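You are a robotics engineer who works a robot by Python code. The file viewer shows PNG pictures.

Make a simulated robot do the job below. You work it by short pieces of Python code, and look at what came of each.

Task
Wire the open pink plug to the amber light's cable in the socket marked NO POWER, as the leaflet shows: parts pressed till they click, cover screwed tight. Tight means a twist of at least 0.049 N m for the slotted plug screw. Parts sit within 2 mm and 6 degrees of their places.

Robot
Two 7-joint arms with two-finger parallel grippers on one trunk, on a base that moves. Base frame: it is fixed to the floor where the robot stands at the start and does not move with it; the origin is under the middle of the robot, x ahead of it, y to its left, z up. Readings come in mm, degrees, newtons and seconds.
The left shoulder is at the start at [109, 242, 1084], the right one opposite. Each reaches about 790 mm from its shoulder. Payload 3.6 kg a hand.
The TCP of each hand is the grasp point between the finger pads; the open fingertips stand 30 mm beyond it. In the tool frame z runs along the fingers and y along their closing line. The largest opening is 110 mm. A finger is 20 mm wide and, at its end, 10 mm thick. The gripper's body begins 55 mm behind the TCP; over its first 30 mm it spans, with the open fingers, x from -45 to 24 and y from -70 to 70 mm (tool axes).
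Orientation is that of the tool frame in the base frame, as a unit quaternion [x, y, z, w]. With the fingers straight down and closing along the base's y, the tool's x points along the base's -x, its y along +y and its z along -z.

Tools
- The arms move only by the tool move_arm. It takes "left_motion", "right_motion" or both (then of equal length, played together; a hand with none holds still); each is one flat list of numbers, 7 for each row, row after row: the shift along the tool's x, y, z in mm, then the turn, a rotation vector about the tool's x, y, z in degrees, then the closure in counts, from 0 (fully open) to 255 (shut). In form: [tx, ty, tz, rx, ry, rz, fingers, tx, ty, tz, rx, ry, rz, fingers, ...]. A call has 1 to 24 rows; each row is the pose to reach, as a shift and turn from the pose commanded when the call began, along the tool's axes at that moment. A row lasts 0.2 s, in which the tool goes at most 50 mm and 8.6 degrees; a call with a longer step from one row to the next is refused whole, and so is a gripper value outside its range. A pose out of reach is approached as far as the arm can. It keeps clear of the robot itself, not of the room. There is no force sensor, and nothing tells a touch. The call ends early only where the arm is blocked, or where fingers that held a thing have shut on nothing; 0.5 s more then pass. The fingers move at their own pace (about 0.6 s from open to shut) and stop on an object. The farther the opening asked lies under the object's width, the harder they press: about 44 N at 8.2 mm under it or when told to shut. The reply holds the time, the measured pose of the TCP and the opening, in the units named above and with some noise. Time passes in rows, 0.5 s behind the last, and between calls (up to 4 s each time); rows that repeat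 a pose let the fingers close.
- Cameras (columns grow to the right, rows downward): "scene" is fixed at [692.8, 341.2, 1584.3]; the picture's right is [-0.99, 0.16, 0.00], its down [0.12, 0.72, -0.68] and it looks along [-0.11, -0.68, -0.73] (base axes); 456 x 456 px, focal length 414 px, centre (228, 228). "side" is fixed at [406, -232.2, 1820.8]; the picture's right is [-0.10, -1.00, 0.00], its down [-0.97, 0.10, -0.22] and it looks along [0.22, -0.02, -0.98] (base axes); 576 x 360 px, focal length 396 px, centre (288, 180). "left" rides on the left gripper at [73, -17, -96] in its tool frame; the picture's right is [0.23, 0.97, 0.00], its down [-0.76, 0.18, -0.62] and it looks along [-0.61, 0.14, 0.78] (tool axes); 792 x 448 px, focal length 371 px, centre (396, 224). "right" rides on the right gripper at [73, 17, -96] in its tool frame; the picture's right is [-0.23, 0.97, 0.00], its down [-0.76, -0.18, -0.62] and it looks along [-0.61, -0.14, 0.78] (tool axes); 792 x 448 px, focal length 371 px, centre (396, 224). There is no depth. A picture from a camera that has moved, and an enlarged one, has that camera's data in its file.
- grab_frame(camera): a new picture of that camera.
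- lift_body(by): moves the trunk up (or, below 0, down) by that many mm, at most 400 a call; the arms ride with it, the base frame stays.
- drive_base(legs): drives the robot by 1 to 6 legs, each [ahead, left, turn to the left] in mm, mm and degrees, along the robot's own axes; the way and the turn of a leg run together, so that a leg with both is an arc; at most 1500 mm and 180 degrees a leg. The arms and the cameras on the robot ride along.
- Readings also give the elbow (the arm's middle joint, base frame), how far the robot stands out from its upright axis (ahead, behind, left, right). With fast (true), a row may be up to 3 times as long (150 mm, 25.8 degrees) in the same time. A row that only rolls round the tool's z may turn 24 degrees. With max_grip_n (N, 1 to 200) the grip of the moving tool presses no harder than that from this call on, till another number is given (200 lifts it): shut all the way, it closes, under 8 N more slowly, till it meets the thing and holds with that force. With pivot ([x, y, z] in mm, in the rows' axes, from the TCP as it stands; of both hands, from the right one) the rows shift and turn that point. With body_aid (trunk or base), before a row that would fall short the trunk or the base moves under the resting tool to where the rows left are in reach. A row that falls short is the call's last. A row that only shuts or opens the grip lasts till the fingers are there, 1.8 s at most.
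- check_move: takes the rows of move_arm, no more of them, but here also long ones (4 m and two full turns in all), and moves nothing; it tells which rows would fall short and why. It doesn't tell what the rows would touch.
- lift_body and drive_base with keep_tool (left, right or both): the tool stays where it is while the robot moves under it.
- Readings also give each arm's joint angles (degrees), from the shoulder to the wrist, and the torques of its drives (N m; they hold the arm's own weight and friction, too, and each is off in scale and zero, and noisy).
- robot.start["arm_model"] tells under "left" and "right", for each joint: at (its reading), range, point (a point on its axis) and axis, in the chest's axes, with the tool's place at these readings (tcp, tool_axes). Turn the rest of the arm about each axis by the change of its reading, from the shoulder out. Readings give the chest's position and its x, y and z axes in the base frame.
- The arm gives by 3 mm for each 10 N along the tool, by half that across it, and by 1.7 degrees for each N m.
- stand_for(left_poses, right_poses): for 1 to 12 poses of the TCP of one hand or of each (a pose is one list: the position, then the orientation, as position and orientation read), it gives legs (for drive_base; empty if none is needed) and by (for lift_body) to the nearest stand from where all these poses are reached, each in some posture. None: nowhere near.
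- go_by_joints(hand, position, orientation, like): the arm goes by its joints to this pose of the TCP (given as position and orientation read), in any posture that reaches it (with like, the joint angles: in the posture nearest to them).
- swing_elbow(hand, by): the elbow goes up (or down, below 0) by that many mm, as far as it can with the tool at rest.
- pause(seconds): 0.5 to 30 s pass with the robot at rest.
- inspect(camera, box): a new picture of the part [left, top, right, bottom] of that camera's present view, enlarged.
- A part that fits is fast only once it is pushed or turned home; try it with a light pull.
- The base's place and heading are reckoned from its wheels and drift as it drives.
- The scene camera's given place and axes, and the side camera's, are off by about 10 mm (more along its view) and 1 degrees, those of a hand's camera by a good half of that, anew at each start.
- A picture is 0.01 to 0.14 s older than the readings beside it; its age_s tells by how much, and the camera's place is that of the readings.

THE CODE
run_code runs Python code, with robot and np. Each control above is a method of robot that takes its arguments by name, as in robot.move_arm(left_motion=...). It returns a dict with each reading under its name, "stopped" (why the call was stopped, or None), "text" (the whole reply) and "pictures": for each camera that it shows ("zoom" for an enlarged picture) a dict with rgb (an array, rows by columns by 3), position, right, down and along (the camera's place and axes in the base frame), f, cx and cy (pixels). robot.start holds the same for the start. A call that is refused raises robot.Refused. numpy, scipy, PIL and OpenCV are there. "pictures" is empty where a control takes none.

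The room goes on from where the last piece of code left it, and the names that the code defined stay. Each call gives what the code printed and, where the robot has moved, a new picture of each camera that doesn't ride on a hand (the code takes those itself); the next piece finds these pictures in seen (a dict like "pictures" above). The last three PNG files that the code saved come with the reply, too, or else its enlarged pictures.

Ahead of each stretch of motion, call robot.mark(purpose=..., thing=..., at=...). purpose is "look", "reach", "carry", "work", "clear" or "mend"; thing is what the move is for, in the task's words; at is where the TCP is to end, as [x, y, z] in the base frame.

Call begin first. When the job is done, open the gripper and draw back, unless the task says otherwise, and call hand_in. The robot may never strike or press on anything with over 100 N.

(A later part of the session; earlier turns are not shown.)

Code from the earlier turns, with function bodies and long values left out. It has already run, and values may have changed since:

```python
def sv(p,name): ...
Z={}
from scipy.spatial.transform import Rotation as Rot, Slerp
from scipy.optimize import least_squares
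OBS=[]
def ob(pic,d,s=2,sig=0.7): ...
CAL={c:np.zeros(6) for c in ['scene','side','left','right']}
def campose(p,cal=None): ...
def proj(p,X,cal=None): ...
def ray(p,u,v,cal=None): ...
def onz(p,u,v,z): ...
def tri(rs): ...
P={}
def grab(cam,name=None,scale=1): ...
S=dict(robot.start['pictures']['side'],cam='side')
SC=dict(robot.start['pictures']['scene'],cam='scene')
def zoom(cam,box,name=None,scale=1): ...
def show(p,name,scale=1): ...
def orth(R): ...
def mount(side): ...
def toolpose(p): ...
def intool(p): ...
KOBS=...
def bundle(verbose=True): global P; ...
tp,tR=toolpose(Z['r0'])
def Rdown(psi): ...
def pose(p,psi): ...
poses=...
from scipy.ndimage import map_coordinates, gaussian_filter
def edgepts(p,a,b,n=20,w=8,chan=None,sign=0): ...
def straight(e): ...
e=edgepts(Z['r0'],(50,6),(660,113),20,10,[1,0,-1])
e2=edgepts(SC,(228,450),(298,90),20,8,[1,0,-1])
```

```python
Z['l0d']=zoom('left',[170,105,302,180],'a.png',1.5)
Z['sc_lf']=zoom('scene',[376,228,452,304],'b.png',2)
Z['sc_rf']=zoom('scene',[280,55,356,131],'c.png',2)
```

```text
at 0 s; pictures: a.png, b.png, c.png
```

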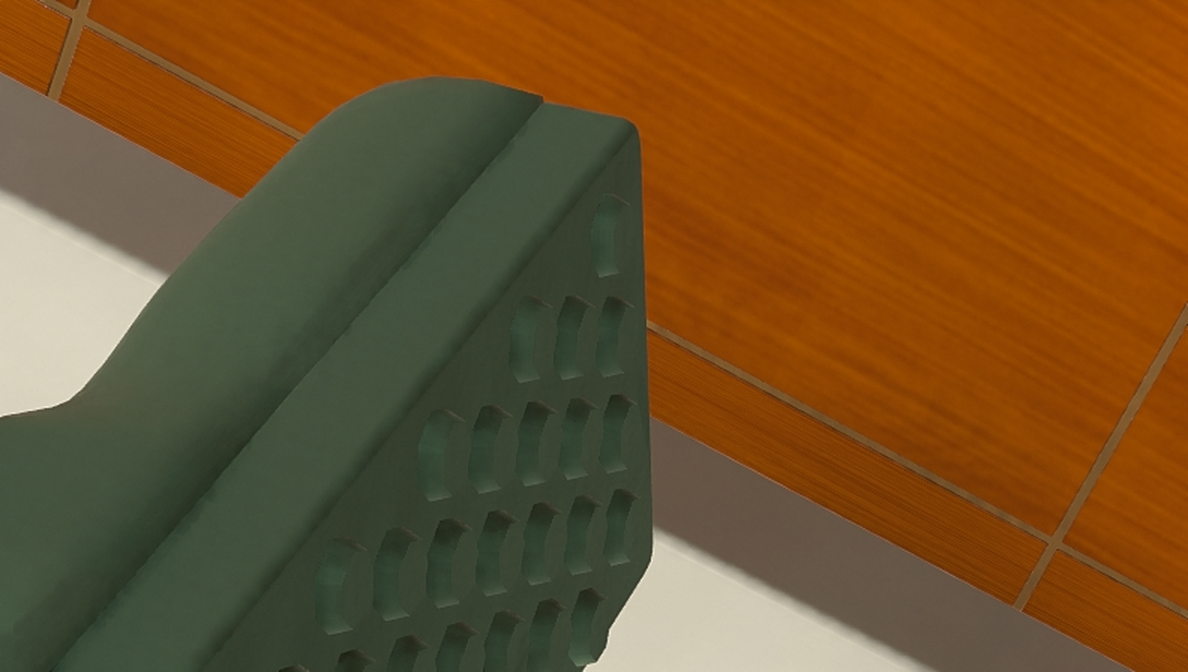

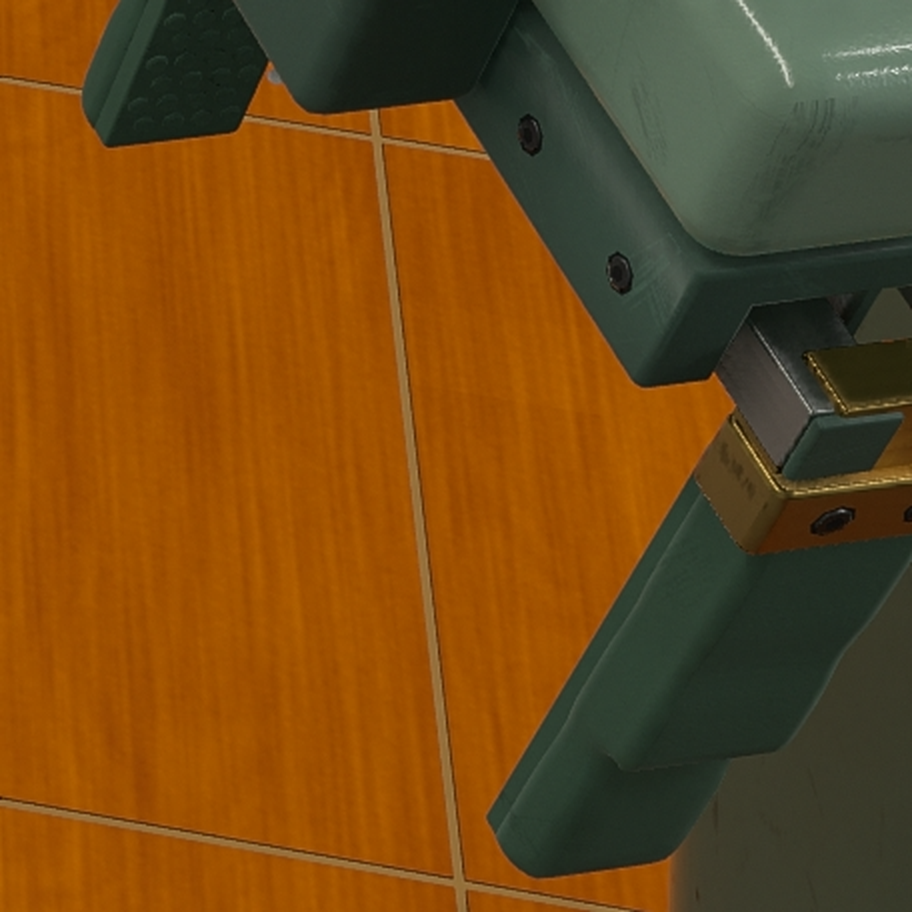

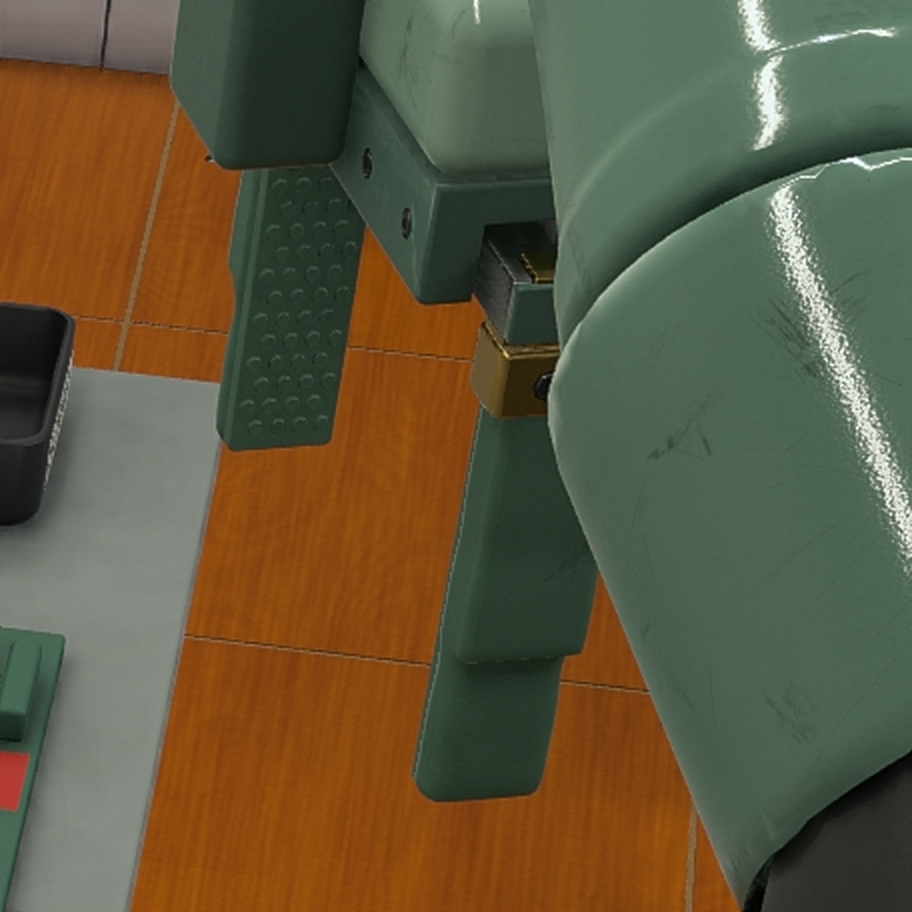

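```python
for uv in [(80,19),(1056,543)]: print(onz(Z['l0d'],uv[0]/1.5,uv[1]/1.5,0))
for uv in [(378,139),(460,883)]: print(onz(Z['sc_lf'],uv[0]/2,uv[1]/2,0))
for uv in [(64,52),(508,113),(652,210)]: print(onz(Z['l0'],uv[0]/1.5,uv[1]/1.5,0))
ob('l0a',dict(hN=(266.5,531),hF=(259.5,589),g1=(112,119),g2=(149,151),g3=(238,96),g4=(201,63)),s=1.5)
ob('l0b',dict(k1=(215.5,227),k2=(302,222),ch=(906.5,543),ct=(958,600),c1=(792,508),c2=(921,467),c3=(1027,586)),s=1.5)
# pad corners: (pic, toolpic, sx, sy, gap, u, v)
PADS=[('r0b','r0',1,-1,110,596/1.5,141/1.5),('r0b','r0',-1,-1,110,769/1.5,463/1.5),('r0c','r0',1,1,110,432/1.5,142/1.5),('r0c','r0',-1,1,110,423/1.5,535/1.5),
 ('l0c','l0',1,1,110,583/1.5,111/1.5),('l0c','l0',-1,1,110,385/1.5,457/1.5),('l0d','l0',1,-1,110,638/1.5,120/1.5),('l0d','l0',-1,-1,110,653/1.5,562/1.5),
 ('sc_lf','l0',-1,-1,110,104/2,148/2),('sc_lf','l0',1,-1,110,238/2,133/2),('sc_rf','r0',-1,-1,110,229/2,451/2),('sc_rf','r0',1,-1,110,331/2,445/2)]
LEVEL=[['k1','k2','m1','m2'],['b1','b2','b3','b4'],['hF','hN','arr'],['c1','c2','c3','c4'],['p1','p2','p3','p4']]
PADG=np.array([10.,0,30.])
def bundle(verbose=True):
    global P,PADG,DV
    names=sorted({o[1] for o in OBS if len({tuple(Z[q[0]]['position']) for q in OBS if q[1]==o[1]})>1})
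    X0=np.array([tri([ray(Z[o[0]],o[2],o[3]) for o in OBS if o[1]==n]) for n in names])
    cams=list(CAL)
    pri={'scene':[7,7,12,.7,.7,.7],'side':[7,7,12,.7,.7,.7],'left':[4,4,8,.45,.45,.45],'right':[4,4,8,.45,.45,.45]}
    pics=sorted({o[0] for o in OBS})
    G={k:[o for o in OBS if o[0]==k and o[1] in names] for k in pics}
    TP={k[1]:toolpose(Z[k[1]]) for k in PADS}
    def f(x):
        cal={c:x[6*i:6*i+6] for i,c in enumerate(cams)}; g=x[24:27]; X=x[27:].reshape(-1,3)
        r=[cal[c]/pri[c] for c in cams]+[(g-[10,0,30])/[1,.3,.5]]
        for k in pics:
            if not G[k]: continue
            uv=proj(Z[k],X[[names.index(o[1]) for o in G[k]]],cal)
            r.append(((uv-np.array([o[2:4] for o in G[k]]))/np.array([o[4] for o in G[k]])[:,None]).ravel())
        for L in LEVEL:
            z=X[[names.index(n) for n in L],2]; r.append((z-z.mean())/0.3)
        for k in PADS:
            tp,tR=TP[k[1]]
            r.append((proj(Z[k[0]],tp+tR@[k[2]*g[0],k[3]*(k[4]/2+g[1]),g[2]],cal)-k[5:7])/2.5)
        return np.concatenate(r)
    s=least_squares(f,np.concatenate([CAL[c] for c in cams]+[PADG,X0.ravel()]),loss='soft_l1')
    for i,c in enumerate(cams): CAL[c]=s.x[6*i:6*i+6]
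    PADG=s.x[24:27]
    P={n:s.x[27+3*i:30+3*i] for i,n in enumerate(names)}
    print(CAL,PADG, 'rms',np.sqrt(np.mean(s.fun[27:]**2)),'pads',s.fun[-2*len(PADS):])
    if verbose:
        for n in names: print(n,P[n])
bundle()
print(toolpose(Z['l0']))
```

```text
[ 890.93 -622.88    0.  ]
[1031.22 -261.14    0.  ]
[-452.14 -908.69    0.  ]
[-310.78 -551.07   -0.  ]
[ 752.59 -984.26    0.  ]
[ 668.2  -122.09    0.  ]
[809.5  234.88   0.  ]
{'scene': array([ 0.5 ,  0.75,  0.7 ,  0.32,  0.32, -0.25]), 'side': array([-4.92,  7.18,  2.33,  0.06,  0.13, -0.42]), 'left': array([ 0.95, -2.52,  7.37, -0.37, -0.34,  0.01]), 'right': array([-2.22, -5.67, -2.97,  0.26,  0.97, -0.33])} [ 9.63  0.32 29.93] rms 0.425402367409068 pads [-0.2   0.24  0.47  0.46 -0.13 -0.27 -0.02 -0.49  0.03 -0.72 -0.16  0.39 -0.04  0.6   0.1  -0.33  0.19  0.47 -0.44  0.22  0.59 -0.75  0.23 -1.09]
arr [ 639.63 -318.2   840.46]
b1 [ 611.48 -602.82  819.89]
b2 [ 559.73 -582.38  819.81]
b3 [ 592.49 -498.72  819.86]
b3b [ 592.75 -499.04  798.81]
b4 [ 644.51 -519.42  819.83]
boltL [ 646.26 -301.99  804.94]
boss [ 609.08 -533.21  830.98]
bt [ 585.26 -244.5   811.47]
c1 [782.23 -77.02 808.27]
c2 [760.27 -48.53 808.16]
c3 [799.47 -18.21 808.31]
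c4 [821.65 -46.4  808.19]
ch [789.46 -48.96 808.48]
ct [808.26 -34.25 809.05]
g1 [ 534.14 -390.49  809.11]
g2 [ 540.21 -385.83  809.23]
g3 [ 523.41 -364.09  808.94]
g4 [ 517.4  -368.75  809.05]
hF [ 628.53 -372.68  840.26]
hN [ 610.79 -365.69  840.28]
jt [ 614.95 -183.98  812.21]
k1 [ 707.36 -202.08  814.97]
k2 [ 701.53 -183.95  814.96]
m1 [ 613.3  -782.09  815.11]
m2 [ 595.54 -775.03  815.07]
p1 [ 617.11 -560.67  831.38]
p2 [ 583.87 -547.56  831.19]
p3 [ 601.79 -501.49  831.33]
p4 [ 635.14 -514.57  831.37]
r1 [ 620.1  -241.75  807.18]
r2 [ 629.91 -216.68  807.28]
screw [ 591.18 -578.83  823.53]
sdt [ 643.72 -850.58  809.47]
sh [ 601.9  -224.11  812.28]
wt [ 603.57 -250.47  811.38]
(array([ 348.82,  -12.81, 1102.95]), array([[-1., -0.,  0.],
       [-0.,  1.,  0.],
       [-0.,  0., -1.]]))
at 0 s; pictures: none, as the robot has not moved
```

```python
robot.mark(purpose='reach',thing='open pink plug',at=[607,-538,852])
r=robot.drive_base(legs=[[185,70,0]])
print(r['text'])
p=grab('right'); print(toolpose(p))
```

```text
clock: 3.4
left_position: [530.7, 58.1, 1104.4]
left_orientation: [-0.001, 1.0, 0.0, 0.0]
left_finger_gap: 109.9
left_joint angles: [141.3, 11.5, -85.3, 106.0, 163.9, -110.7, 132.2]
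left_joint torques: [10.6, 3.11, 6.71, -5.89, 0.09, 0.02, 0.03]
left_elbow: [536.9, 344.9, 1270.8]
right_position: [567.6, -349.3, 1154.0]
right_orientation: [-0.002, 1.0, 0.0, -0.001]
right_finger_gap: 109.9
right_joint angles: [128.5, -20.1, 66.6, 103.0, -2.7, 148.9, 24.7]
right_joint torques: [12.02, -1.13, -5.78, -3.86, 0.12, 0.11, -0.11]
right_elbow: [560.4, -87.5, 1216.7]
trunk travel left (down, up): [-202.0, 562.0]
robot x, y, heading: [182.5, 69.9, 0.3]
stands out: [460.0, 327.0, 329.0, 490.0]
chest position: [270.3, 69.6, 1088.1]
chest axes: [[0.9681, 0.0028, -0.2504], [-0.0028, 1.0, 0.0], [0.2504, 0.0007, 0.9681]]
(array([ 567.07, -348.27, 1153.03]), array([[-1., -0., -0.],
       [-0.,  1.,  0.],
       [ 0.,  0., -1.]]))
at 3 s; pictures: scene, side
```

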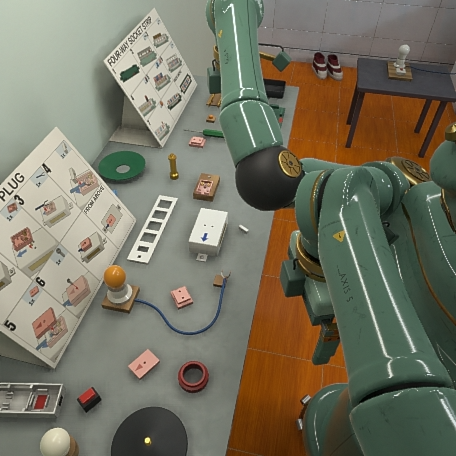

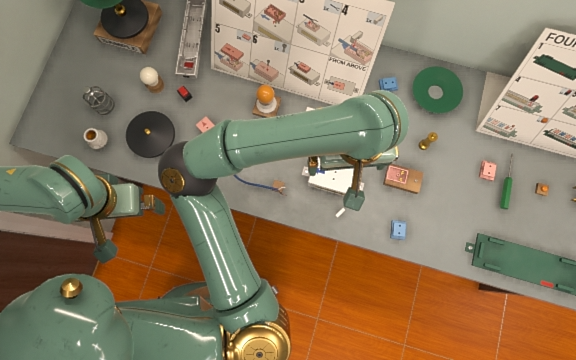

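```python
LAST=r
Z['r1']=p
def zat(cam,X,w=None,name=None,scale=None,ref=None):
    full=ref if ref is not None else (grab(cam) if cam in('left','right') else (S if cam=='side' else SC))
    H,W=full['rgb'].shape[:2]
    w=w or W/6; h=w*H/W
    c=proj(full,X); l=int(round(np.clip(c[0]-w/2,0,W-w))); t=int(round(np.clip(c[1]-h/2,0,H-h)))
    return zoom(cam,[l,t,l+w,t+int(h)],name,scale or (1.5 if W==792 else 2))
Z['r1a']=zat('right',(P['hF']+P['boss'])/2,300,'a.png')
for n in ['hF','hN','arr','boss','screw']: print(n,1.5*proj(Z['r1a'],P[n]))
CP=(np.array(r['right_position'])+toolpose(p)[0])/2
CR=orth(Rot.from_quat(r['right_orientation']).as_matrix()+toolpose(p)[1]); CG=0
def cnt(gap): return float(np.clip(255*(1-gap/110),0,255))
def rows_from(poses,cp=None,cr=None):
    cp=CP if cp is None else cp; cr=CR if cr is None else cr
    out=[]
    for p_,R_,g in poses:
        out+=list(cr.T@(np.array(p_)-cp))+list(np.degrees(Rot.from_matrix(cr.T@R_).as_rotvec()))+[g]
    return [float(x) for x in out]
test=[([607,-538,900],Rdown(-111),120),([607,-538,850],Rdown(-111),120),([591,-579,850],Rdown(-111),120),([620,-369,870],Rdown(-111),120),([612,-193,835],Rdown(-108),120),([529,-377,830],Rdown(-143),120),([790,-48,900],Rdown(-142),120),([790,-48,830],Rdown(-142),120)]
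print(robot.check_move(right_motion=rows_from(test))['text'])
```

```text
hF [876.47 318.25]
hN [886.4  249.48]
arr [1075.35  315.58]
boss [322.38 359.45]
screw [156.29 323.84]
right hand would fall short: row 5, 6, 7, 8 (row 5: joint 2, 3 at its end (1 is at the shoulder); short by 50.0 mm and 1.0 degrees; another posture of the arm reaches the last pose; with body_aid the robot looks for a place from which the rows are in reach)
at 3 s; pictures: scene, side, a.png
```

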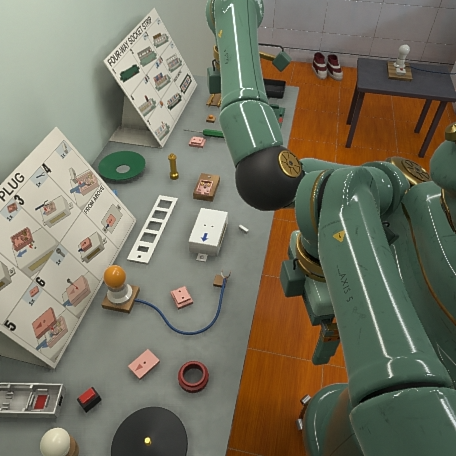

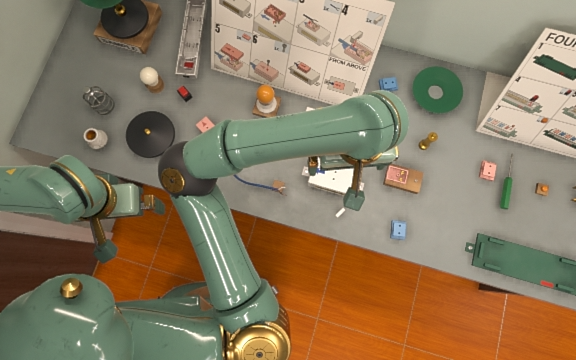

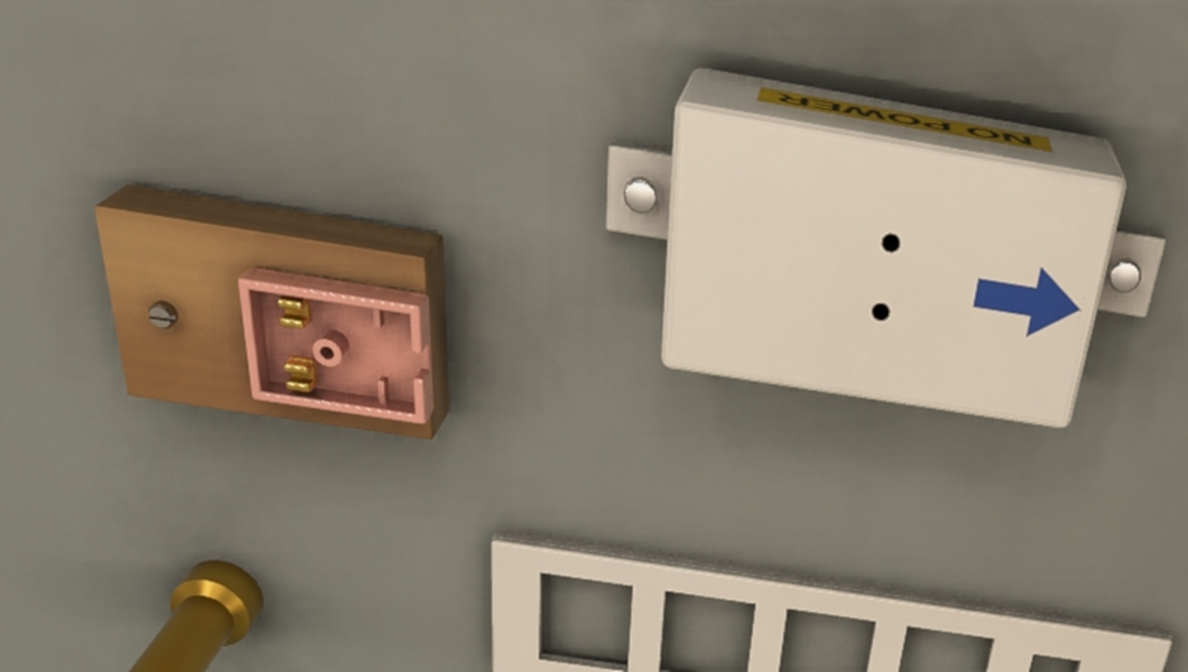

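```python
AM=robot.start['arm_model']
def fk(q,side='right',rd=None,full=False):
    rd=LAST if rd is None else rd
    m=AM[side]; R=np.eye(3); t=np.zeros(3); pts=[];axs=[]
    for i in range(7):
        a=np.array(m['axis'][i]); a=a/np.linalg.norm(a); pt=np.array(m['point'][i])
        pts.append(R@pt+t); axs.append(R@a)
        Ri=Rot.from_rotvec(a*np.radians(q[i]-m['at'][i])).as_matrix()
        t=R@(pt-Ri@pt)+t; R=R@Ri
    C=orth(np.array(rd['chest axes']).T); c=np.array(rd['chest position'])
    p_=C@(R@np.array(m['tcp'])+t)+c; R_=C@R@orth(np.array(m['tool_axes']).T)
    if full: return p_,R_,np.array(pts)@C.T+c,np.array(axs)@C.T
    return p_,R_
print(fk(LAST['right_joint angles']))
RG=np.array(AM['right']['range'])
def ik(p_,R_,q0,side='right',w=0.002):
    def f(q):
        a,b=fk(q,side)
        return np.concatenate([a-p_,3*np.degrees(Rot.from_matrix(b.T@R_).as_rotvec()),w*(q-q0)])
    s=least_squares(f,np.clip(q0,RG[:,0]+.1,RG[:,1]-.1),bounds=(RG[:,0],RG[:,1]),max_nfev=60)
    return s.x,np.linalg.norm(s.fun[:6])
rng=np.random.default_rng(0); sols=[]
for i in range(50):
    q0=rng.uniform(RG[:,0],RG[:,1]); q,e=ik(np.array([620,-369,875.]),Rdown(-111),q0)
    if e<0.5: sols.append(q)
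sols.sort(key=lambda q:q[2])
for q in sols: print(q.round(0),fk(q,full=True)[2][3].round(0),np.min(np.minimum(q-RG[:,0],RG[:,1]-q)).round(0))
```

```text
(array([ 566.18, -349.18, 1154.22]), array([[-1., -0., -0.],
       [-0.,  1., -0.],
       [ 0., -0., -1.]]))
[ 153.   80. -147.  112. -114.   94.  111.] [ 357. -476. 1121.] 0.0
[ 139.   82. -131.  112.  122.  -98.  -11.] [ 355. -478. 1105.] 16.0
[ 118.   84. -108.  112.  122. -103.   -9.] [ 353. -479. 1089.] 32.0
[ 105.   84.  -94.  112. -124.  105.  106.] [ 353. -479. 1082.] 32.0
[  42.   76.  -22.  112.  124. -124.    1.] [ 353. -472. 1021.] 32.0
[-15. 147. -16. 112. -45.  39. 100.] [ 442. -348. 1293.] 0.0
[-15. 145. -15. 112. -49.  40. 102.] [ 437. -356. 1289.] 2.0
[-13. 140. -12. 112. -59.  44. 108.] [ 426. -375. 1280.] 7.0
[  35.   70.  -11.  112. -154.  135.   86.] [ 357. -464.  990.] 10.0
[-11. 132.  -7. 112. -73.  53. 113.] [ 406. -405. 1257.] 15.0
[  34.   66.   -6.  112. -164.  144.   78.] [ 360. -455.  970.] 0.0
[  33.   59.   -0.  112.  142. -164.   27.] [ 369. -439.  939.] 0.0
[-16. 106.  17. 112. 123. -85. -17.] [ 362. -469. 1151.] 32.0
[ -19.  104.   22.  112. -110.   89.  113.] [ 360. -472. 1139.] 32.0
[ -23.  102.   27.  112. -112.   91.  112.] [ 358. -474. 1130.] 32.0
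[ -32.   99.   39.  112. -116.   96.  110.] [ 356. -477. 1113.] 32.0
[ -44.   98.   53.  112. -119.   99.  109.] [ 354. -478. 1101.] 22.0
[ 74. -15.  60. 112.  38. 164. -46.] [ 562. -115.  939.] 0.0
[ 74. -15.  60. 112.  38. 164. -46.] [ 562. -115.  939.] 0.0
[ -65.   96.   75.  112.  122. -103.   -9.] [ 353. -479. 1087.] 1.0
[ 88. -20.  76. 112.  55. 130. -24.] [ 581.  -89. 1005.] 3.0
[ 91. -21.  79. 112.  56. 125. -22.] [ 584.  -86. 1017.] 2.0
[ 92. -21.  80. 112.  56. 123. -20.] [ 585.  -84. 1025.] 2.0
[ 131.  -14.  122.  112.  -89.  -69. -136.] [ 573. -122. 1208.] 9.0
[ 138.   -8.  131.  112. -101.  -58. -135.] [ 559. -148. 1242.] 15.0
[139.  -8. 131. 112.  48.  57.  16.] [ 557. -152. 1246.] 15.0
[ 141.   -6.  133.  112. -105.  -54. -134.] [ 553. -159. 1253.] 14.0
[144.  -3. 137. 112.  41.  49.  24.] [ 543. -177. 1268.] 10.0
[ 153.    8.  147.  112. -139.  -37. -117.] [ 513. -230. 1296.] 0.0
at 3 s; pictures: none, as the robot has not moved
```

```python
qnow=np.array(LAST['right_joint angles'])
tgt=np.array([600,-535,980.])
sols=[]
for i in range(90):
    q0=rng.uniform(RG[:,0],RG[:,1]); q,e=ik(tgt,Rdown(-111),q0)
    if e<0.5 and np.min(np.minimum(q-RG[:,0],RG[:,1]-q))>12 and q[1]>20: sols.append(q)
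sols.sort(key=lambda q:q[2])
def track(q,pts):
    out=[];p0,R0=fk(q)
    for p1,R1,_ in pts:
        sl=Slerp([0,1],Rot.from_matrix([R0,R1]))
        for f in np.linspace(0,1,5)[1:]: q,e=ik(p0+(np.array(p1)-p0)*f,sl(f).as_matrix(),q,w=0.02)
        out.append((q,e));p0,R0=np.array(p1,float),R1
    return out
for q in sols:
    path=[fk(qnow+(q-qnow)*f,full=True) for f in np.linspace(0,1,21)]
    T=np.array([a[0] for a in path]); d=(tgt-T[0])/np.linalg.norm(tgt-T[0]); dev=np.linalg.norm(np.cross(T-T[0],d),axis=1).max()
    tr=track(q,test)
    print(q.round(0),'elb',path[-1][2][3].round(0),'dev',round(dev),'min',T.min(0).round(0),'max',T.max(0).round(0),'marg',[int(np.min(np.minimum(a-RG[:,0],RG[:,1]-a))) for a,e in tr])
```

```text
[ 150.   88. -120.   84. -139.  132.   58.] elb [ 325. -483. 1097.] dev 271 min [ 277. -535.  980.] max [ 659. -119. 1368.] marg [20, 15, 15, 18, 18, 17, 8, 5]
[ 136.   89. -106.   84.  138. -133.  -25.] elb [ 325. -483. 1095.] dev 427 min [ 247. -535.  980.] max [ 775. -169. 1668.] marg [34, 29, 29, 30, 18, 17, 31, 38]
[ 125.   89.  -95.   84.  138. -134.  -24.] elb [ 326. -483. 1094.] dev 420 min [ 273. -535.  980.] max [ 781. -200. 1660.] marg [37, 40, 40, 32, 18, 17, 33, 41]
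[ 113.   89.  -83.   84. -141.  134.   57.] elb [ 326. -483. 1093.] dev 237 min [ 324. -535.  980.] max [ 672. -169. 1359.] marg [37, 44, 45, 32, 18, 17, 13, 10]
[ 110.   89.  -80.   84.  138. -134.  -24.] elb [ 326. -483. 1092.] dev 409 min [ 310. -535.  980.] max [ 787. -245. 1642.] marg [37, 42, 41, 32, 18, 17, 36, 43]
[  89.   88.  -58.   84. -143.  135.   56.] elb [ 327. -483. 1090.] dev 216 min [ 353. -535.  980.] max [ 673. -208. 1341.] marg [37, 43, 45, 32, 18, 17, 18, 15]
[  83.   88.  -52.   84.  138. -136.  -23.] elb [ 327. -483. 1089.] dev 396 min [ 367. -535.  980.] max [ 790. -326. 1589.] marg [38, 43, 41, 32, 18, 17, 40, 43]
[  80.   88.  -48.   84. -144.  136.   55.] elb [ 327. -483. 1088.] dev 207 min [ 364. -535.  980.] max [ 671. -226. 1331.] marg [37, 43, 45, 32, 18, 17, 20, 17]
[  75.   88.  -43.   84. -144.  136.   55.] elb [ 328. -483. 1087.] dev 203 min [ 369. -535.  980.] max [ 670. -236. 1325.] marg [36, 43, 45, 32, 16, 17, 20, 17]
[  70.   88.  -38.   84. -145.  137.   54.] elb [ 328. -483. 1086.] dev 199 min [ 374. -535.  980.] max [ 668. -245. 1318.] marg [36, 42, 45, 32, 14, 17, 18, 15]
[  6. 126. -20.  84. -72.  82.  70.] elb [ 343. -430. 1253.] dev 231 min [ 361. -535.  980.] max [ 651. -323. 1305.] marg [27, 31, 34, 19, 0, 14, 0, 0]
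[  53.   86.  -19.   84.  139. -141.  -19.] elb [ 331. -482. 1077.] dev 377 min [ 412. -581.  980.] max [ 777. -349. 1496.] marg [38, 43, 42, 32, 18, 17, 35, 41]
[  8. 124. -18.  84. -76.  85.  71.] elb [ 338. -437. 1244.] dev 228 min [ 363. -535.  980.] max [ 650. -323. 1302.] marg [30, 34, 37, 23, 4, 13, 0, 0]
[  9. 121. -16.  84. -82.  88.  71.] elb [ 332. -444. 1233.] dev 224 min [ 365. -535.  980.] max [ 649. -324. 1298.] marg [33, 37, 39, 28, 8, 13, 0, 0]
[  48.   85.  -12.   84.  140. -144.  -17.] elb [ 333. -482. 1071.] dev 373 min [ 420. -591.  980.] max [ 772. -349. 1477.] marg [38, 45, 42, 32, 18, 17, 33, 41]
[ 13. 114. -11.  84. 145. -97. -50.] elb [ 323. -459. 1205.] dev 370 min [ 396. -615.  980.] max [ 764. -349. 1430.] marg [29, 35, 34, 28, 4, 17, 0, 0]
[ 13. 113. -10.  84. -96.  99.  71.] elb [ 321. -462. 1198.] dev 213 min [ 372. -535.  980.] max [ 645. -327. 1285.] marg [42, 46, 47, 32, 14, 15, 0, 0]
[  15.  110.   -8.   84. -101.  102.   71.] elb [ 319. -466. 1187.] dev 209 min [ 375. -535.  980.] max [ 644. -329. 1281.] marg [44, 48, 49, 32, 15, 15, 0, 0]
[  15.  109.   -7.   84.  142. -104.  -44.] elb [ 318. -468. 1181.] dev 368 min [ 401. -618.  980.] max [ 761. -349. 1425.] marg [33, 38, 38, 32, 7, 17, 0, 0]
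[  17.  102.   -0.   84.  139. -114.  -37.] elb [ 317. -477. 1148.] dev 364 min [ 409. -624.  980.] max [ 755. -349. 1413.] marg [36, 39, 40, 32, 14, 17, 0, 0]
[  17.  100.    1.   84.  139. -116.  -36.] elb [ 317. -479. 1141.] dev 363 min [ 411. -626.  980.] max [ 753. -349. 1409.] marg [36, 39, 41, 32, 14, 17, 0, 0]
[  17.  100.    2.   84. -120.  117.   66.] elb [ 318. -479. 1138.] dev 193 min [ 387. -535.  980.] max [ 637. -338. 1261.] marg [45, 51, 48, 32, 18, 17, 0, 0]
[  13.   96.   11.   84.  138. -124.  -31.] elb [ 320. -482. 1119.] dev 356 min [ 418. -639.  980.] max [ 742. -349. 1384.] marg [36, 40, 41, 32, 14, 17, 0, 0]
[  12.   95.   12.   84.  138. -125.  -30.] elb [ 320. -482. 1116.] dev 355 min [ 419. -642.  980.] max [ 740. -349. 1379.] marg [37, 40, 41, 32, 14, 17, 0, 0]
[   7.   94.   19.   84.  138. -127.  -28.] elb [ 322. -483. 1110.] dev 350 min [ 422. -653.  980.] max [ 730. -349. 1358.] marg [37, 40, 41, 32, 15, 17, 0, 0]
[  -3.   93.   31.   84. -136.  130.   59.] elb [ 323. -483. 1103.] dev 180 min [ 397. -535.  980.] max [ 610. -349. 1210.] marg [39, 47, 46, 32, 17, 17, 0, 0]
[  -4.   93.   31.   84.  138. -130.  -27.] elb [ 323. -483. 1103.] dev 342 min [ 422. -676.  980.] max [ 709. -349. 1319.] marg [37, 41, 41, 32, 16, 17, 0, 0]
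[  -7.   92.   35.   84. -136.  130.   59.] elb [ 323. -483. 1102.] dev 180 min [ 396. -535.  980.] max [ 606. -349. 1203.] marg [39, 44, 45, 32, 16, 17, 0, 0]
[ -14.   92.   43.   84. -137.  131.   59.] elb [ 324. -483. 1100.] dev 181 min [ 395. -535.  980.] max [ 600. -349. 1190.] marg [39, 38, 38, 32, 14, 17, 0, 0]
[ -15.   92.   43.   84.  138. -131.  -26.] elb [ 324. -483. 1100.] dev 337 min [ 416. -696.  980.] max [ 685. -349. 1282.] marg [37, 38, 38, 32, 18, 17, 0, 0]
[ -16.   92.   44.   84. -138.  131.   58.] elb [ 324. -483. 1100.] dev 182 min [ 394. -535.  980.] max [ 600. -349. 1187.] marg [39, 36, 37, 32, 13, 17, 0, 0]
[ -19.   92.   47.   84.  138. -132.  -26.] elb [ 324. -483. 1099.] dev 336 min [ 413. -703.  980.] max [ 677. -349. 1270.] marg [37, 34, 34, 32, 18, 17, 0, 0]
[ -24.   92.   53.   84.  138. -132.  -25.] elb [ 324. -483. 1098.] dev 336 min [ 407. -713.  980.] max [ 666. -349. 1255.] marg [34, 29, 29, 29, 16, 17, 0, 0]
[ -50.   91.   80.   84. -140.  133.   57.] elb [ 325. -483. 1094.] dev 205 min [ 373. -535.  980.] max [ 600. -349. 1154.] marg [7, 2, 2, 3, 0, 1, 0, 0]
[157.  22. 128.  84.   1.  69.  29.] elb [ 475. -307. 1297.] dev 79 min [ 509. -535.  980.] max [ 600. -349. 1154.] marg [12, 8, 10, 0, 0, 16, 0, 0]
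at 3 s; pictures: none, as the robot has not moved
```

```python
ob('r1a',dict(hN=(891,243),hF=(880.5,311.5),arr=(1081,309),boss=(327,352),screw=(161,315.5),p1=(253,399),p2=(238,277),p3=(421,303),p4=(425,422),b1=(128,394),b2=(96,207),b3=(426,256),b4=(432,438),b3b=(443,235),boltL=(1126,276)),s=1.5)
dr=[onz(Z['r1a'],o[2],o[3],P[o[1]][2])-P[o[1]] for o in OBS if o[0]=='r1a']; print(np.array(dr))
DR=np.mean(dr,0)
pc=np.mean([P[k] for k in['p1','p2','p3','p4']],0)+DR
d=P['p1']+P['p2']-P['p3']-P['p4']; psi_plug=np.degrees(np.arctan2(d[1],d[0])); print(pc,psi_plug)
g=pc+Rdown(psi_plug)[:,0]*8; tgt=np.array([g[0],g[1],955.])
for q0 in [[70,88,-38,84,-145,137,54],[60,86,-28,84,-145,137,54]]:
    q,e=ik(tgt,Rdown(psi_plug),np.array(q0,float),w=0.02)
    T=np.array([fk(qnow+(q-qnow)*f)[0] for f in np.linspace(0,1,21)]); d=(tgt-T[0])/np.linalg.norm(tgt-T[0]); print(q,np.linalg.norm(np.cross(T-T[0],d),axis=1).max())
print(T[::2])
robot.mark(purpose='reach',thing='open pink plug',at=[float(g[0]),float(g[1]),852])
try:
    r=robot.go_by_joints(hand='right',position=tgt.tolist(),orientation=Rot.from_matrix(Rdown(psi_plug)).as_quat().tolist(),like=q.tolist())
    LAST=r; print(r['text']); CP=tgt.copy(); CR=Rdown(psi_plug)
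    Z['r2']=grab('right','a.png',1.5); print(toolpose(Z['r2']),CP,fk(r['right_joint angles']))
except robot.Refused as e: print('refused',e)
```

```text
[[-1.41  1.61  0.  ]
 [-1.6   1.54  0.  ]
 [-1.49  1.82  0.  ]
 [-1.75  2.31  0.  ]
 [-1.92  2.61  0.  ]
 [-1.48  2.31  0.  ]
 [-1.72  2.34  0.  ]
 [-1.98  3.09  0.  ]
 [-2.    2.52  0.  ]
 [-1.81  2.35  0.  ]
 [-1.12  2.37  0.  ]
 [-1.79  2.75  0.  ]
 [-2.03  2.33  0.  ]
 [-1.6   2.46  0.  ]
 [-1.92  1.59  0.  ]]
[ 607.77 -528.8   831.32] -111.30188985620917
[  66.61   88.15  -39.41   83.83 -138.62  128.56   60.28] 196.63332728926227
[  56.53   87.59  -28.54   83.83 -140.16  129.77   59.46] 189.30629475310224
[[ 566.18 -349.18 1154.22]
 [ 486.54 -391.48 1163.89]
 [ 418.6  -396.52 1197.62]
 [ 384.32 -369.7  1245.66]
 [ 396.84 -324.97 1289.19]
 [ 454.23 -281.84 1306.61]
 [ 538.37 -260.4  1282.29]
 [ 620.07 -275.61 1214.3 ]
 [ 668.99 -332.67 1117.52]
 [ 664.79 -425.11 1020.24]
 [ 604.87 -536.26  955.  ]]
clock: 7.5
left_position: [530.2, 57.8, 1104.6]
left_orientation: [-0.001, 1.0, 0.0, 0.0]
left_finger_gap: 109.9
left_joint angles: [141.2, 11.5, -85.4, 106.0, 163.8, -110.7, 132.2]
left_joint torques: [10.17, 3.23, 6.47, -6.41, 0.09, 0.04, 0.01]
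left_elbow: [535.8, 348.8, 1272.1]
right_position: [604.7, -536.2, 955.7]
right_orientation: [-0.562, 0.827, 0.0, -0.002]
right_finger_gap: 109.9
right_joint angles: [56.4, 87.7, -28.5, 84.1, -140.1, 129.8, 59.8]
right_joint torques: [6.96, 11.05, 6.63, -0.6, 0.17, 0.16, -0.13]
right_elbow: [326.1, -482.0, 1083.5]
trunk travel left (down, up): [-202.0, 562.0]
robot x, y, heading: [182.3, 69.8, 0.3]
stands out: [492.0, 327.0, 329.0, 695.0]
chest position: [269.9, 68.7, 1088.8]
chest axes: [[0.9684, 0.0027, -0.2495], [-0.0028, 1.0, 0.0002], [0.2495, 0.0005, 0.9684]]
(array([ 603.77, -535.08,  956.01]), array([[-0.37, -0.93, -0.  ],
       [-0.93,  0.37, -0.  ],
       [ 0.  ,  0.  , -1.  ]])) [ 604.86 -536.26  955.  ] (array([ 604.08, -536.38,  956.02]), array([[-0.37, -0.93, -0.  ],
       [-0.93,  0.37, -0.  ],
       [ 0.  ,  0.  , -1.  ]]))
at 8 s; pictures: scene, side, a.png
```

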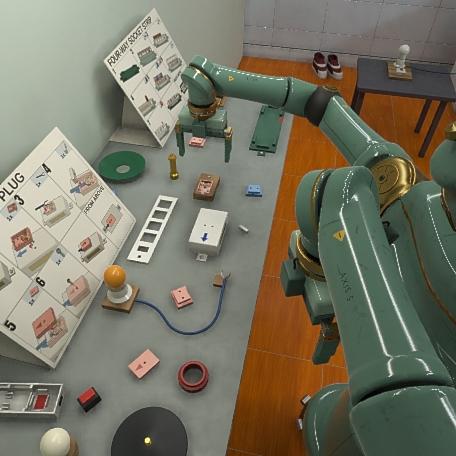

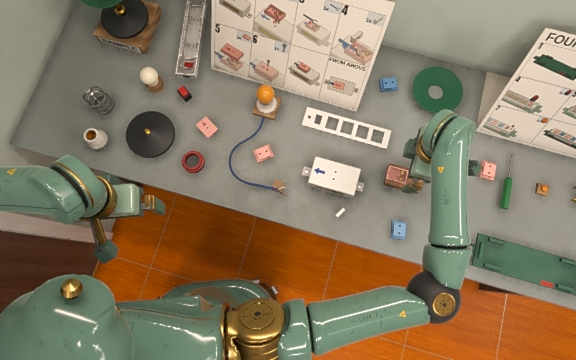

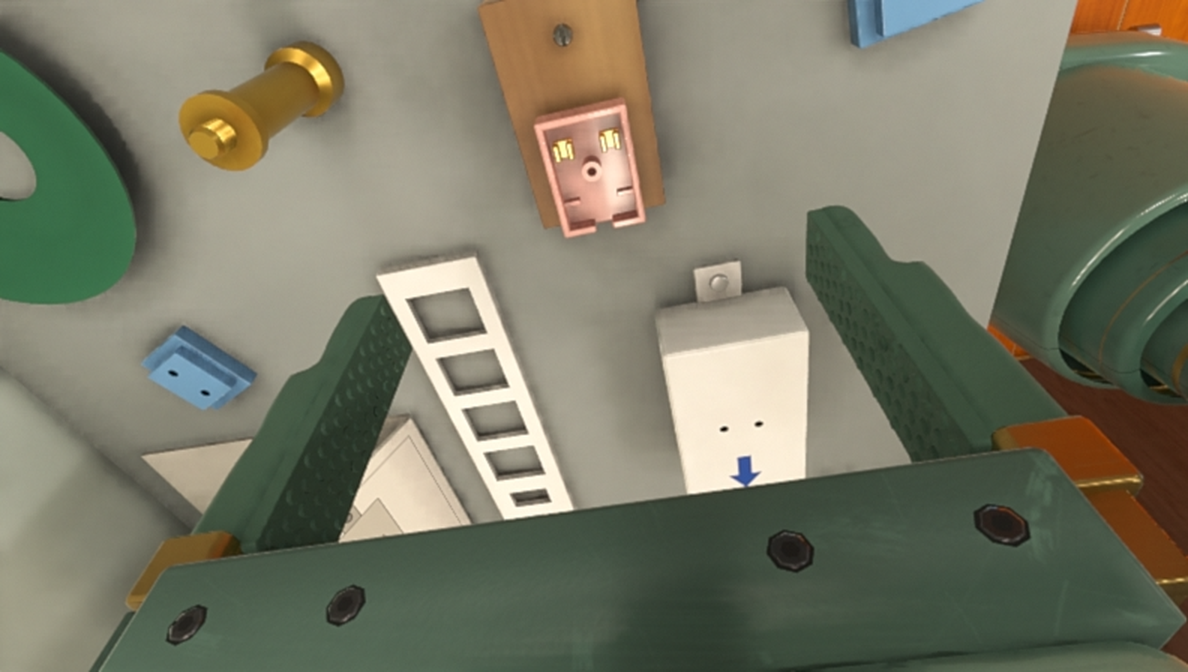

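```python
Z['r2a']=zoom('right',[300,58,490,165],'a.png',1.5)
Z['r2b']=zoom('right',[400,215,600,328],'b.png',1.5)
Z['sc_r2']=zoom('scene',[166,100,242,176],'c.png',2)
for n in ['p1','p2','p3','p4','boss']: print(n,1.5*proj(Z['r2a'],P[n]+DR))
for n in ['hF','hN']: print(n,1.5*proj(Z['r2b'],P[n]+DR))
for s in (1,-1): print(2*proj(Z['sc_r2'],CP+CR@[-9.6,55.3*s,30]))
```

```text
p1 [343.95 151.37]
p2 [724.04  64.28]
p3 [811.86 552.1 ]
p4 [476.01 619.99]
boss [582.04 341.95]
hF [484.62 415.07]
hN [622.56 394.34]
[709.02 747.22]
[213.75 679.31]
at 8 s; pictures: a.png, b.png, c.png
```

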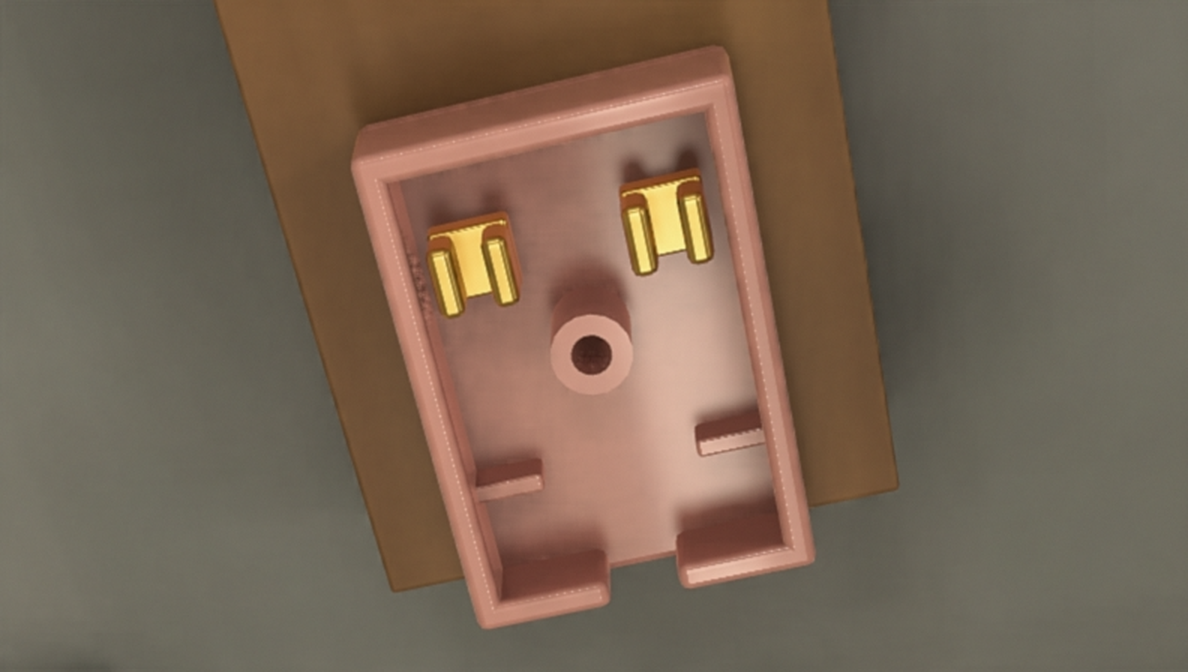

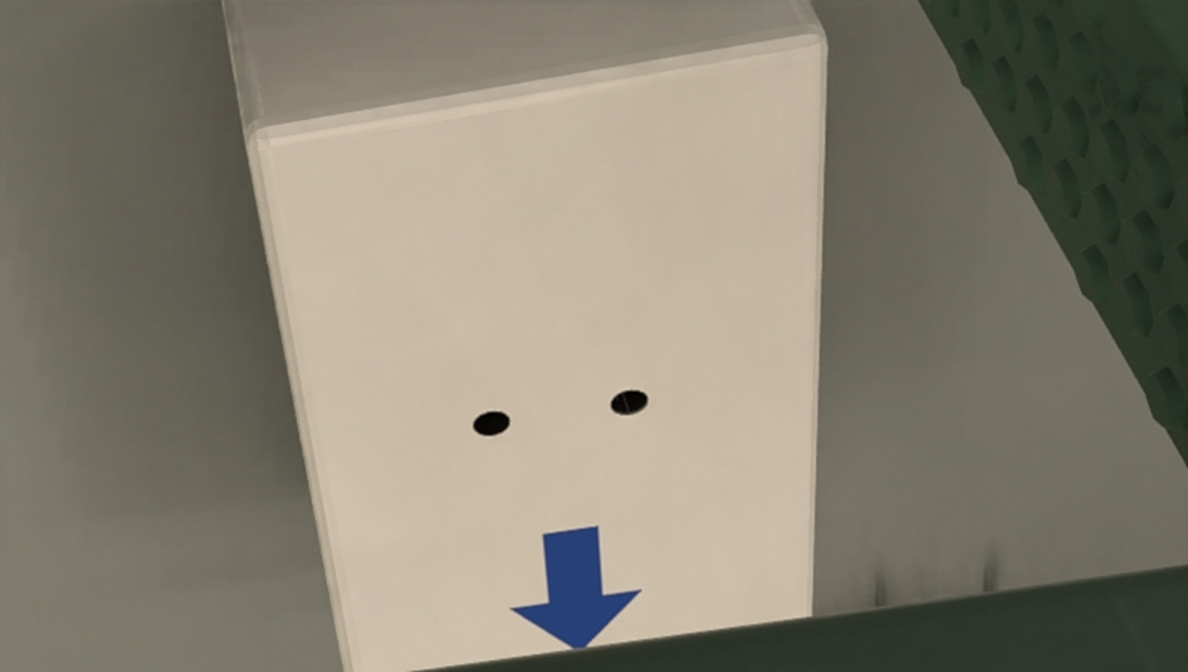

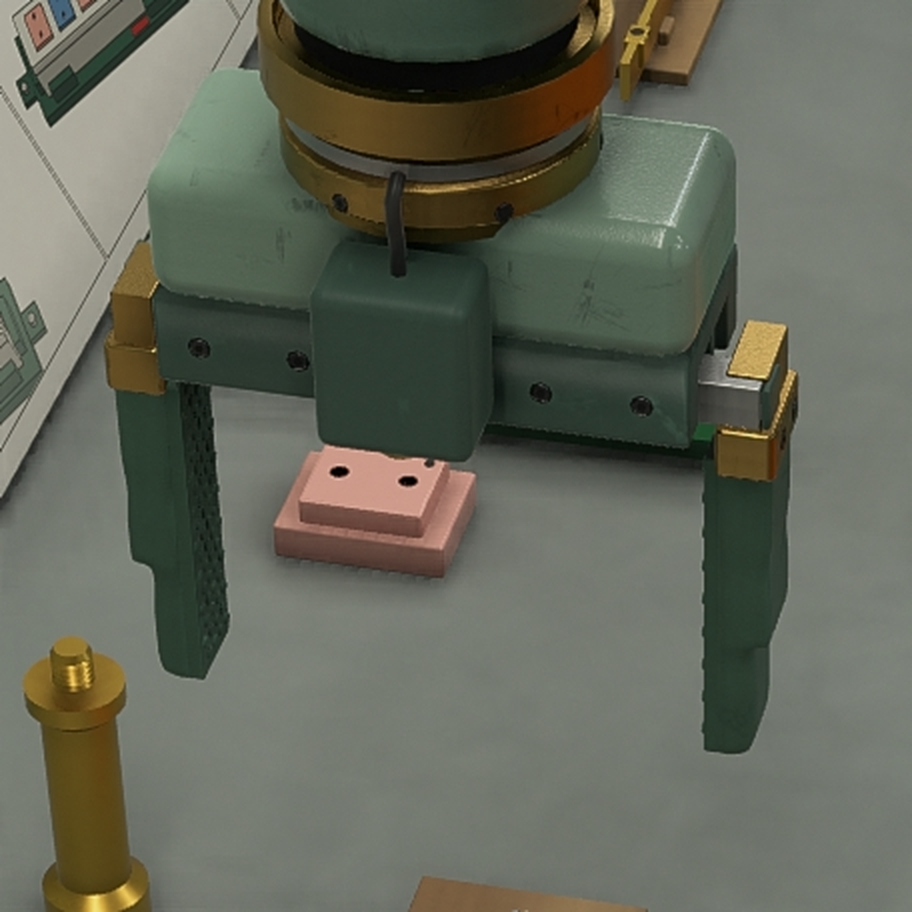

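```python
VIEWS={}
def addview(name,p,rd=None,cmd=None,pre=False):
    tp,tR=toolpose(p); ps=[tp];Rs=[tR]; s=p['cam']
    if rd is not None: ps.append(np.array(rd[s+'_position'])); Rs.append(Rot.from_quat(rd[s+'_orientation']).as_matrix())
    if cmd is not None: ps.append(cmd[0]); Rs.append(cmd[1])
    VIEWS[name]=dict(p=np.mean(ps,0),R=orth(sum(Rs)),cam=s,pre=pre,d=np.zeros(6),key=tuple(p['position']))
addview('r0',Z['r0'],robot.start,pre=True);addview('l0',Z['l0'],robot.start,pre=True)
addview('r1',Z['r1'],{'right_position':[567.6,-349.3,1154.0],'right_orientation':[-0.002,1,0,-0.001]})
addview('r2',Z['r2'],LAST,(CP,CR))
DRIFT=np.zeros(3)
def rv(d): return Rot.from_rotvec(np.radians(d)).as_matrix()
def viewpose(v,d=None,drift=None):
    d=v['d'] if d is None else d; drift=DRIFT if drift is None else drift
    p_=v['p']+d[:3];R_=v['R']@rv(d[3:])
    if v['pre']:
        Q=rv([0,0,drift[2]]); c=np.array([600,-400,0]); p_=Q@(p_-c)+c+[drift[0],drift[1],0];R_=Q@R_
    return p_,R_
def withpose(p,tp,tR):
    t,Rm=mount(p['cam']); R=tR@Rm; q=dict(p); q.update(position=tp+tR@t,right=R[:,0],down=R[:,1],along=R[:,2]); return q
def vof(p):
    for n,v in VIEWS.items():
        if v['key']==tuple(p['position']): return n
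def W(k):
    p=Z[k] if isinstance(k,str) else k; n=vof(p)
    return p if n is None else withpose(p,*viewpose(VIEWS[n]))
def bundle(verbose=True):
    global P,PADG,DRIFT
    names=sorted({o[1] for o in OBS if len({tuple(Z[q[0]]['position']) for q in OBS if q[1]==o[1]})>1})
    X0=np.array([tri([ray(W(o[0]),o[2],o[3]) for o in OBS if o[1]==n]) for n in names])
    cams=list(CAL); vs=list(VIEWS); n0=30+6*len(vs)
    pri={'scene':[7,7,12,.7,.7,.7],'side':[7,7,12,.7,.7,.7],'left':[4,4,8,.45,.45,.45],'right':[4,4,8,.45,.45,.45]}
    pics=sorted({o[0] for o in OBS}|{k[0] for k in PADS})
    G={k:[o for o in OBS if o[0]==k and o[1] in names] for k in pics}
    GI={k:([names.index(o[1]) for o in g],np.array([o[2:4] for o in g]),np.array([o[4] for o in g])[:,None]) for k,g in G.items() if g}
    V={k:vof(Z[k]) for k in pics}
    def f(x):
        cal={c:x[6*i:6*i+6] for i,c in enumerate(cams)}; g=x[24:27]; dr=x[27:30]; D=x[30:n0].reshape(-1,6); X=x[n0:].reshape(-1,3)
        r=[cal[c]/pri[c] for c in cams]+[(g-[10,0,30])/[1,.3,.5],dr/[5,5,.5],(D/[.5,.5,.5,.1,.1,.1]).ravel()]
        TP={n:viewpose(VIEWS[n],D[i],dr) for i,n in enumerate(vs)}
        PP={k:(Z[k] if V[k] is None else withpose(Z[k],*TP[V[k]])) for k in pics}
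        for k,(ii,uv,sg) in GI.items(): r.append(((proj(PP[k],X[ii],cal)-uv)/sg).ravel())
        for L in LEVEL:
            z=X[[names.index(n) for n in L],2]; r.append((z-z.mean())/0.3)
        for k in PADS:
            tp,tR=TP[k[1]]
            r.append((proj(PP[k[0]],tp+tR@[k[2]*g[0],k[3]*(k[4]/2+g[1]),g[2]],cal)-k[5:7])/(2.5 if V[k[0]] else 1))
        return np.concatenate(r)
    s=least_squares(f,np.concatenate([CAL[c] for c in cams]+[PADG,DRIFT]+[VIEWS[n]['d'] for n in vs]+[X0.ravel()]),loss='soft_l1',max_nfev=25)
    for i,c in enumerate(cams): CAL[c]=s.x[6*i:6*i+6]
    PADG=s.x[24:27];DRIFT=s.x[27:30]
    for i,n in enumerate(vs): VIEWS[n]['d']=s.x[30+6*i:36+6*i]; print(n,VIEWS[n]['d'])
    P={n:s.x[n0+3*i:n0+3+3*i] for i,n in enumerate(names)}
    print(CAL,PADG,DRIFT, 'rms',np.sqrt(np.mean(s.fun[n0:]**2)),'pads',s.fun[-2*len(PADS):])
    if verbose:
        for n in names: print(n,P[n],end='; ')
ob('r2a',dict(boss=(591.5,354.5)),s=1.5,sig=1)
ob('r2a',dict(p1=(350,162),p2=(734,74),p3=(815,562),p4=(482,630),b4=(393,592),b3=(899,488)),s=1.5,sig=2)
ob('r2b',dict(hF=(491.5,423),hN=(629.5,402.5)),s=1.5,sig=1)
PADS+=[('sc_r2','r2',-1,-1,110,204/2,680/2),('sc_r2','r2',-1,1,110,704/2,750/2)]
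import time;t=time.time();bundle();print(time.time()-t)
```

```text
r0 [-0.25  0.18 -0.08 -0.03  0.01 -0.02]
l0 [ 0.24 -0.18  0.18  0.04 -0.02 -0.04]
r1 [-0.05 -0.1   0.24  0.03 -0.    0.  ]
r2 [ 0.09  0.08 -0.37 -0.03  0.    0.03]
{'scene': array([ 1.59,  0.09,  2.65,  0.32,  0.38, -0.43]), 'side': array([-2.36,  5.98,  2.62, -0.11, -0.06, -0.5 ]), 'left': array([ 0.32, -2.52,  6.58, -0.4 , -0.11, -0.01]), 'right': array([-2.46, -5.54, -3.94,  0.27,  1.05, -0.37])} [ 9.7   0.67 29.93] [-1.14  0.06  0.05] rms 0.45542885682395656 pads [-0.2  -0.12  0.39  0.28 -0.09  0.01 -0.16 -0.16  0.2  -0.29 -0.3   0.77  0.14  0.06 -0.11 -0.49  0.51  0.41 -0.36 -0.08 -0.1   0.27 -0.56 -0.46  0.61 -0.43
  0.14 -0.15]
arr [ 637.36 -316.96  842.29]; b1 [ 609.67 -600.61  821.75]; b2 [ 558.2  -580.42  821.6 ]; b3 [ 590.58 -496.89  821.65]; b3b [ 590.83 -497.16  800.8 ]; b4 [ 642.37 -517.37  821.7 ]; boltL [ 643.76 -300.84  806.74]; boss [ 607.14 -531.19  832.97]; bt [ 582.96 -243.6   813.6 ]; c1 [778.83 -76.11 810.72]; c2 [756.93 -47.78 810.64]; c3 [795.91 -17.47 810.83]; c4 [818.01 -45.52 810.66]; ch [785.99 -48.13 810.96]; ct [804.67 -33.43 811.56]; g1 [ 532.21 -389.27  811.1 ]; g2 [ 538.26 -384.62  811.21]; g3 [ 521.47 -362.99  810.96]; g4 [ 515.48 -367.67  811.06]; hF [ 626.35 -371.4   842.03]; hN [ 608.68 -364.47  842.09]; jt [ 612.45 -183.18  814.43]; k1 [ 704.56 -201.02  817.06]; k2 [ 698.74 -182.96  817.06]; m1 [ 611.68 -778.74  817.12]; m2 [ 594.   -771.78  817.09]; p1 [ 615.41 -558.74  833.01]; p2 [ 582.07 -545.72  832.9 ]; p3 [ 599.99 -499.69  832.83]; p4 [ 633.18 -512.7   832.97]; r1 [ 617.66 -240.75  809.31]; r2 [ 627.39 -215.74  809.44]; screw [ 589.36 -576.74  825.37]; sdt [ 642.09 -846.67  811.51]; sh [ 599.5  -223.23  814.42]; wt [ 601.21 -249.5   813.48]; 3.4756221771240234
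at 8 s; pictures: none, as the robot has not moved
```

```python
def play(poses,**kw):
    """poses: list of (p,R,counts) absolute; <=24"""
    global CP,CR,CG,LAST
    r=robot.move_arm(right_motion=rows_from(poses),**kw); LAST=r
    CP,CR,CG=np.array(poses[-1][0],float),poses[-1][1],poses[-1][2]
    Rm=Rot.from_quat(r['right_orientation']).as_matrix()
    print('t',r['clock'],'stopped',r['stopped'],'cmd',CP,'err',np.array(r['right_position'])-CP,'rot',np.degrees(Rot.from_matrix(CR.T@Rm).as_rotvec()),'gap',r['right_finger_gap'],'\n   q',r['right_joint angles'],'tau',r['right_joint torques'])
    if r['stopped']: print(r['text'])
    return r
def seg(a,b,n,ease=True,gn=None):
    sl=Slerp([0,1],Rot.from_matrix([a[1],b[1]])); out=[]
    for i in range(1,n+1):
        f=i/n; s=(0.5*f+0.5*(3*f*f-2*f**3)) if ease else f
        fg=min(1,i/(gn or n))
        out.append((np.array(a[0])+(np.array(b[0])-np.array(a[0]))*s,sl(min(s,1)).as_matrix(),a[2]+(b[2]-a[2])*fg))
    return out
def cur(): return (CP.copy(),CR.copy(),CG)
def psi_of(R): return np.degrees(np.arctan2(R[1,0],R[0,0]))
pc=np.mean([P[k] for k in['p1','p2','p3','p4']],0)
d=P['p1']+P['p2']-P['p3']-P['p4']; psi_plug=np.degrees(np.arctan2(d[1],d[0]))
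d=P['p1']+P['p4']-P['p3']-P['p2']; print(pc,psi_plug,np.degrees(np.arctan2(d[1],d[0]))-90)
d=P['hF']-P['hN']; print('sock',np.degrees(np.arctan2(d[1],d[0]))-90); d=(P['hF']+P['hN'])/2-P['arr']; print(np.degrees(np.arctan2(d[1],d[0])))
PC0=pc.copy(); PR0=Rdown(-111.3)
for n,uv,z in [('boss',(591.5,354.5),833),('tF',(474,277),831),('tN',(668,235),831)]: print(n,PR0.T@(onz(W('r2a'),uv[0]/1.5,uv[1]/1.5,z)-pc))
g=pc+PR0[:,0]*8; g[2]=853.2
robot.mark(purpose='reach',thing='open pink plug',at=g.tolist())
r=play(seg(cur(),(g,PR0,cnt(46)),6,gn=4))
Z['r3']=grab('right','a.png',1.5); addview('r3',Z['r3'],r,(CP,CR))
Z['sc_r3']=zat('scene',pc,name='b.png')
```

```text
[ 607.66 -529.21  832.93] -111.18738443029387 -111.37229355779718
sock -111.42361008896789
-111.27591678249074
boss [ 2.01 -0.23 -0.07]
tF [11.17 -9.71  1.93]
tN [11.06  9.23  1.93]
t 9.1 stopped None cmd [ 604.75 -536.66  853.2 ] err [-0.05  1.46 -1.9 ] rot [ 0.06 -0.09  0.21] gap 46.0 
   q [43.7, 89.5, -36.3, 85.0, -120.5, 99.6, 76.3] tau [6.51, 13.33, 6.69, -1.21, 0.12, 0.18, -0.16]
at 9 s; pictures: scene, side, a.png, b.png
```

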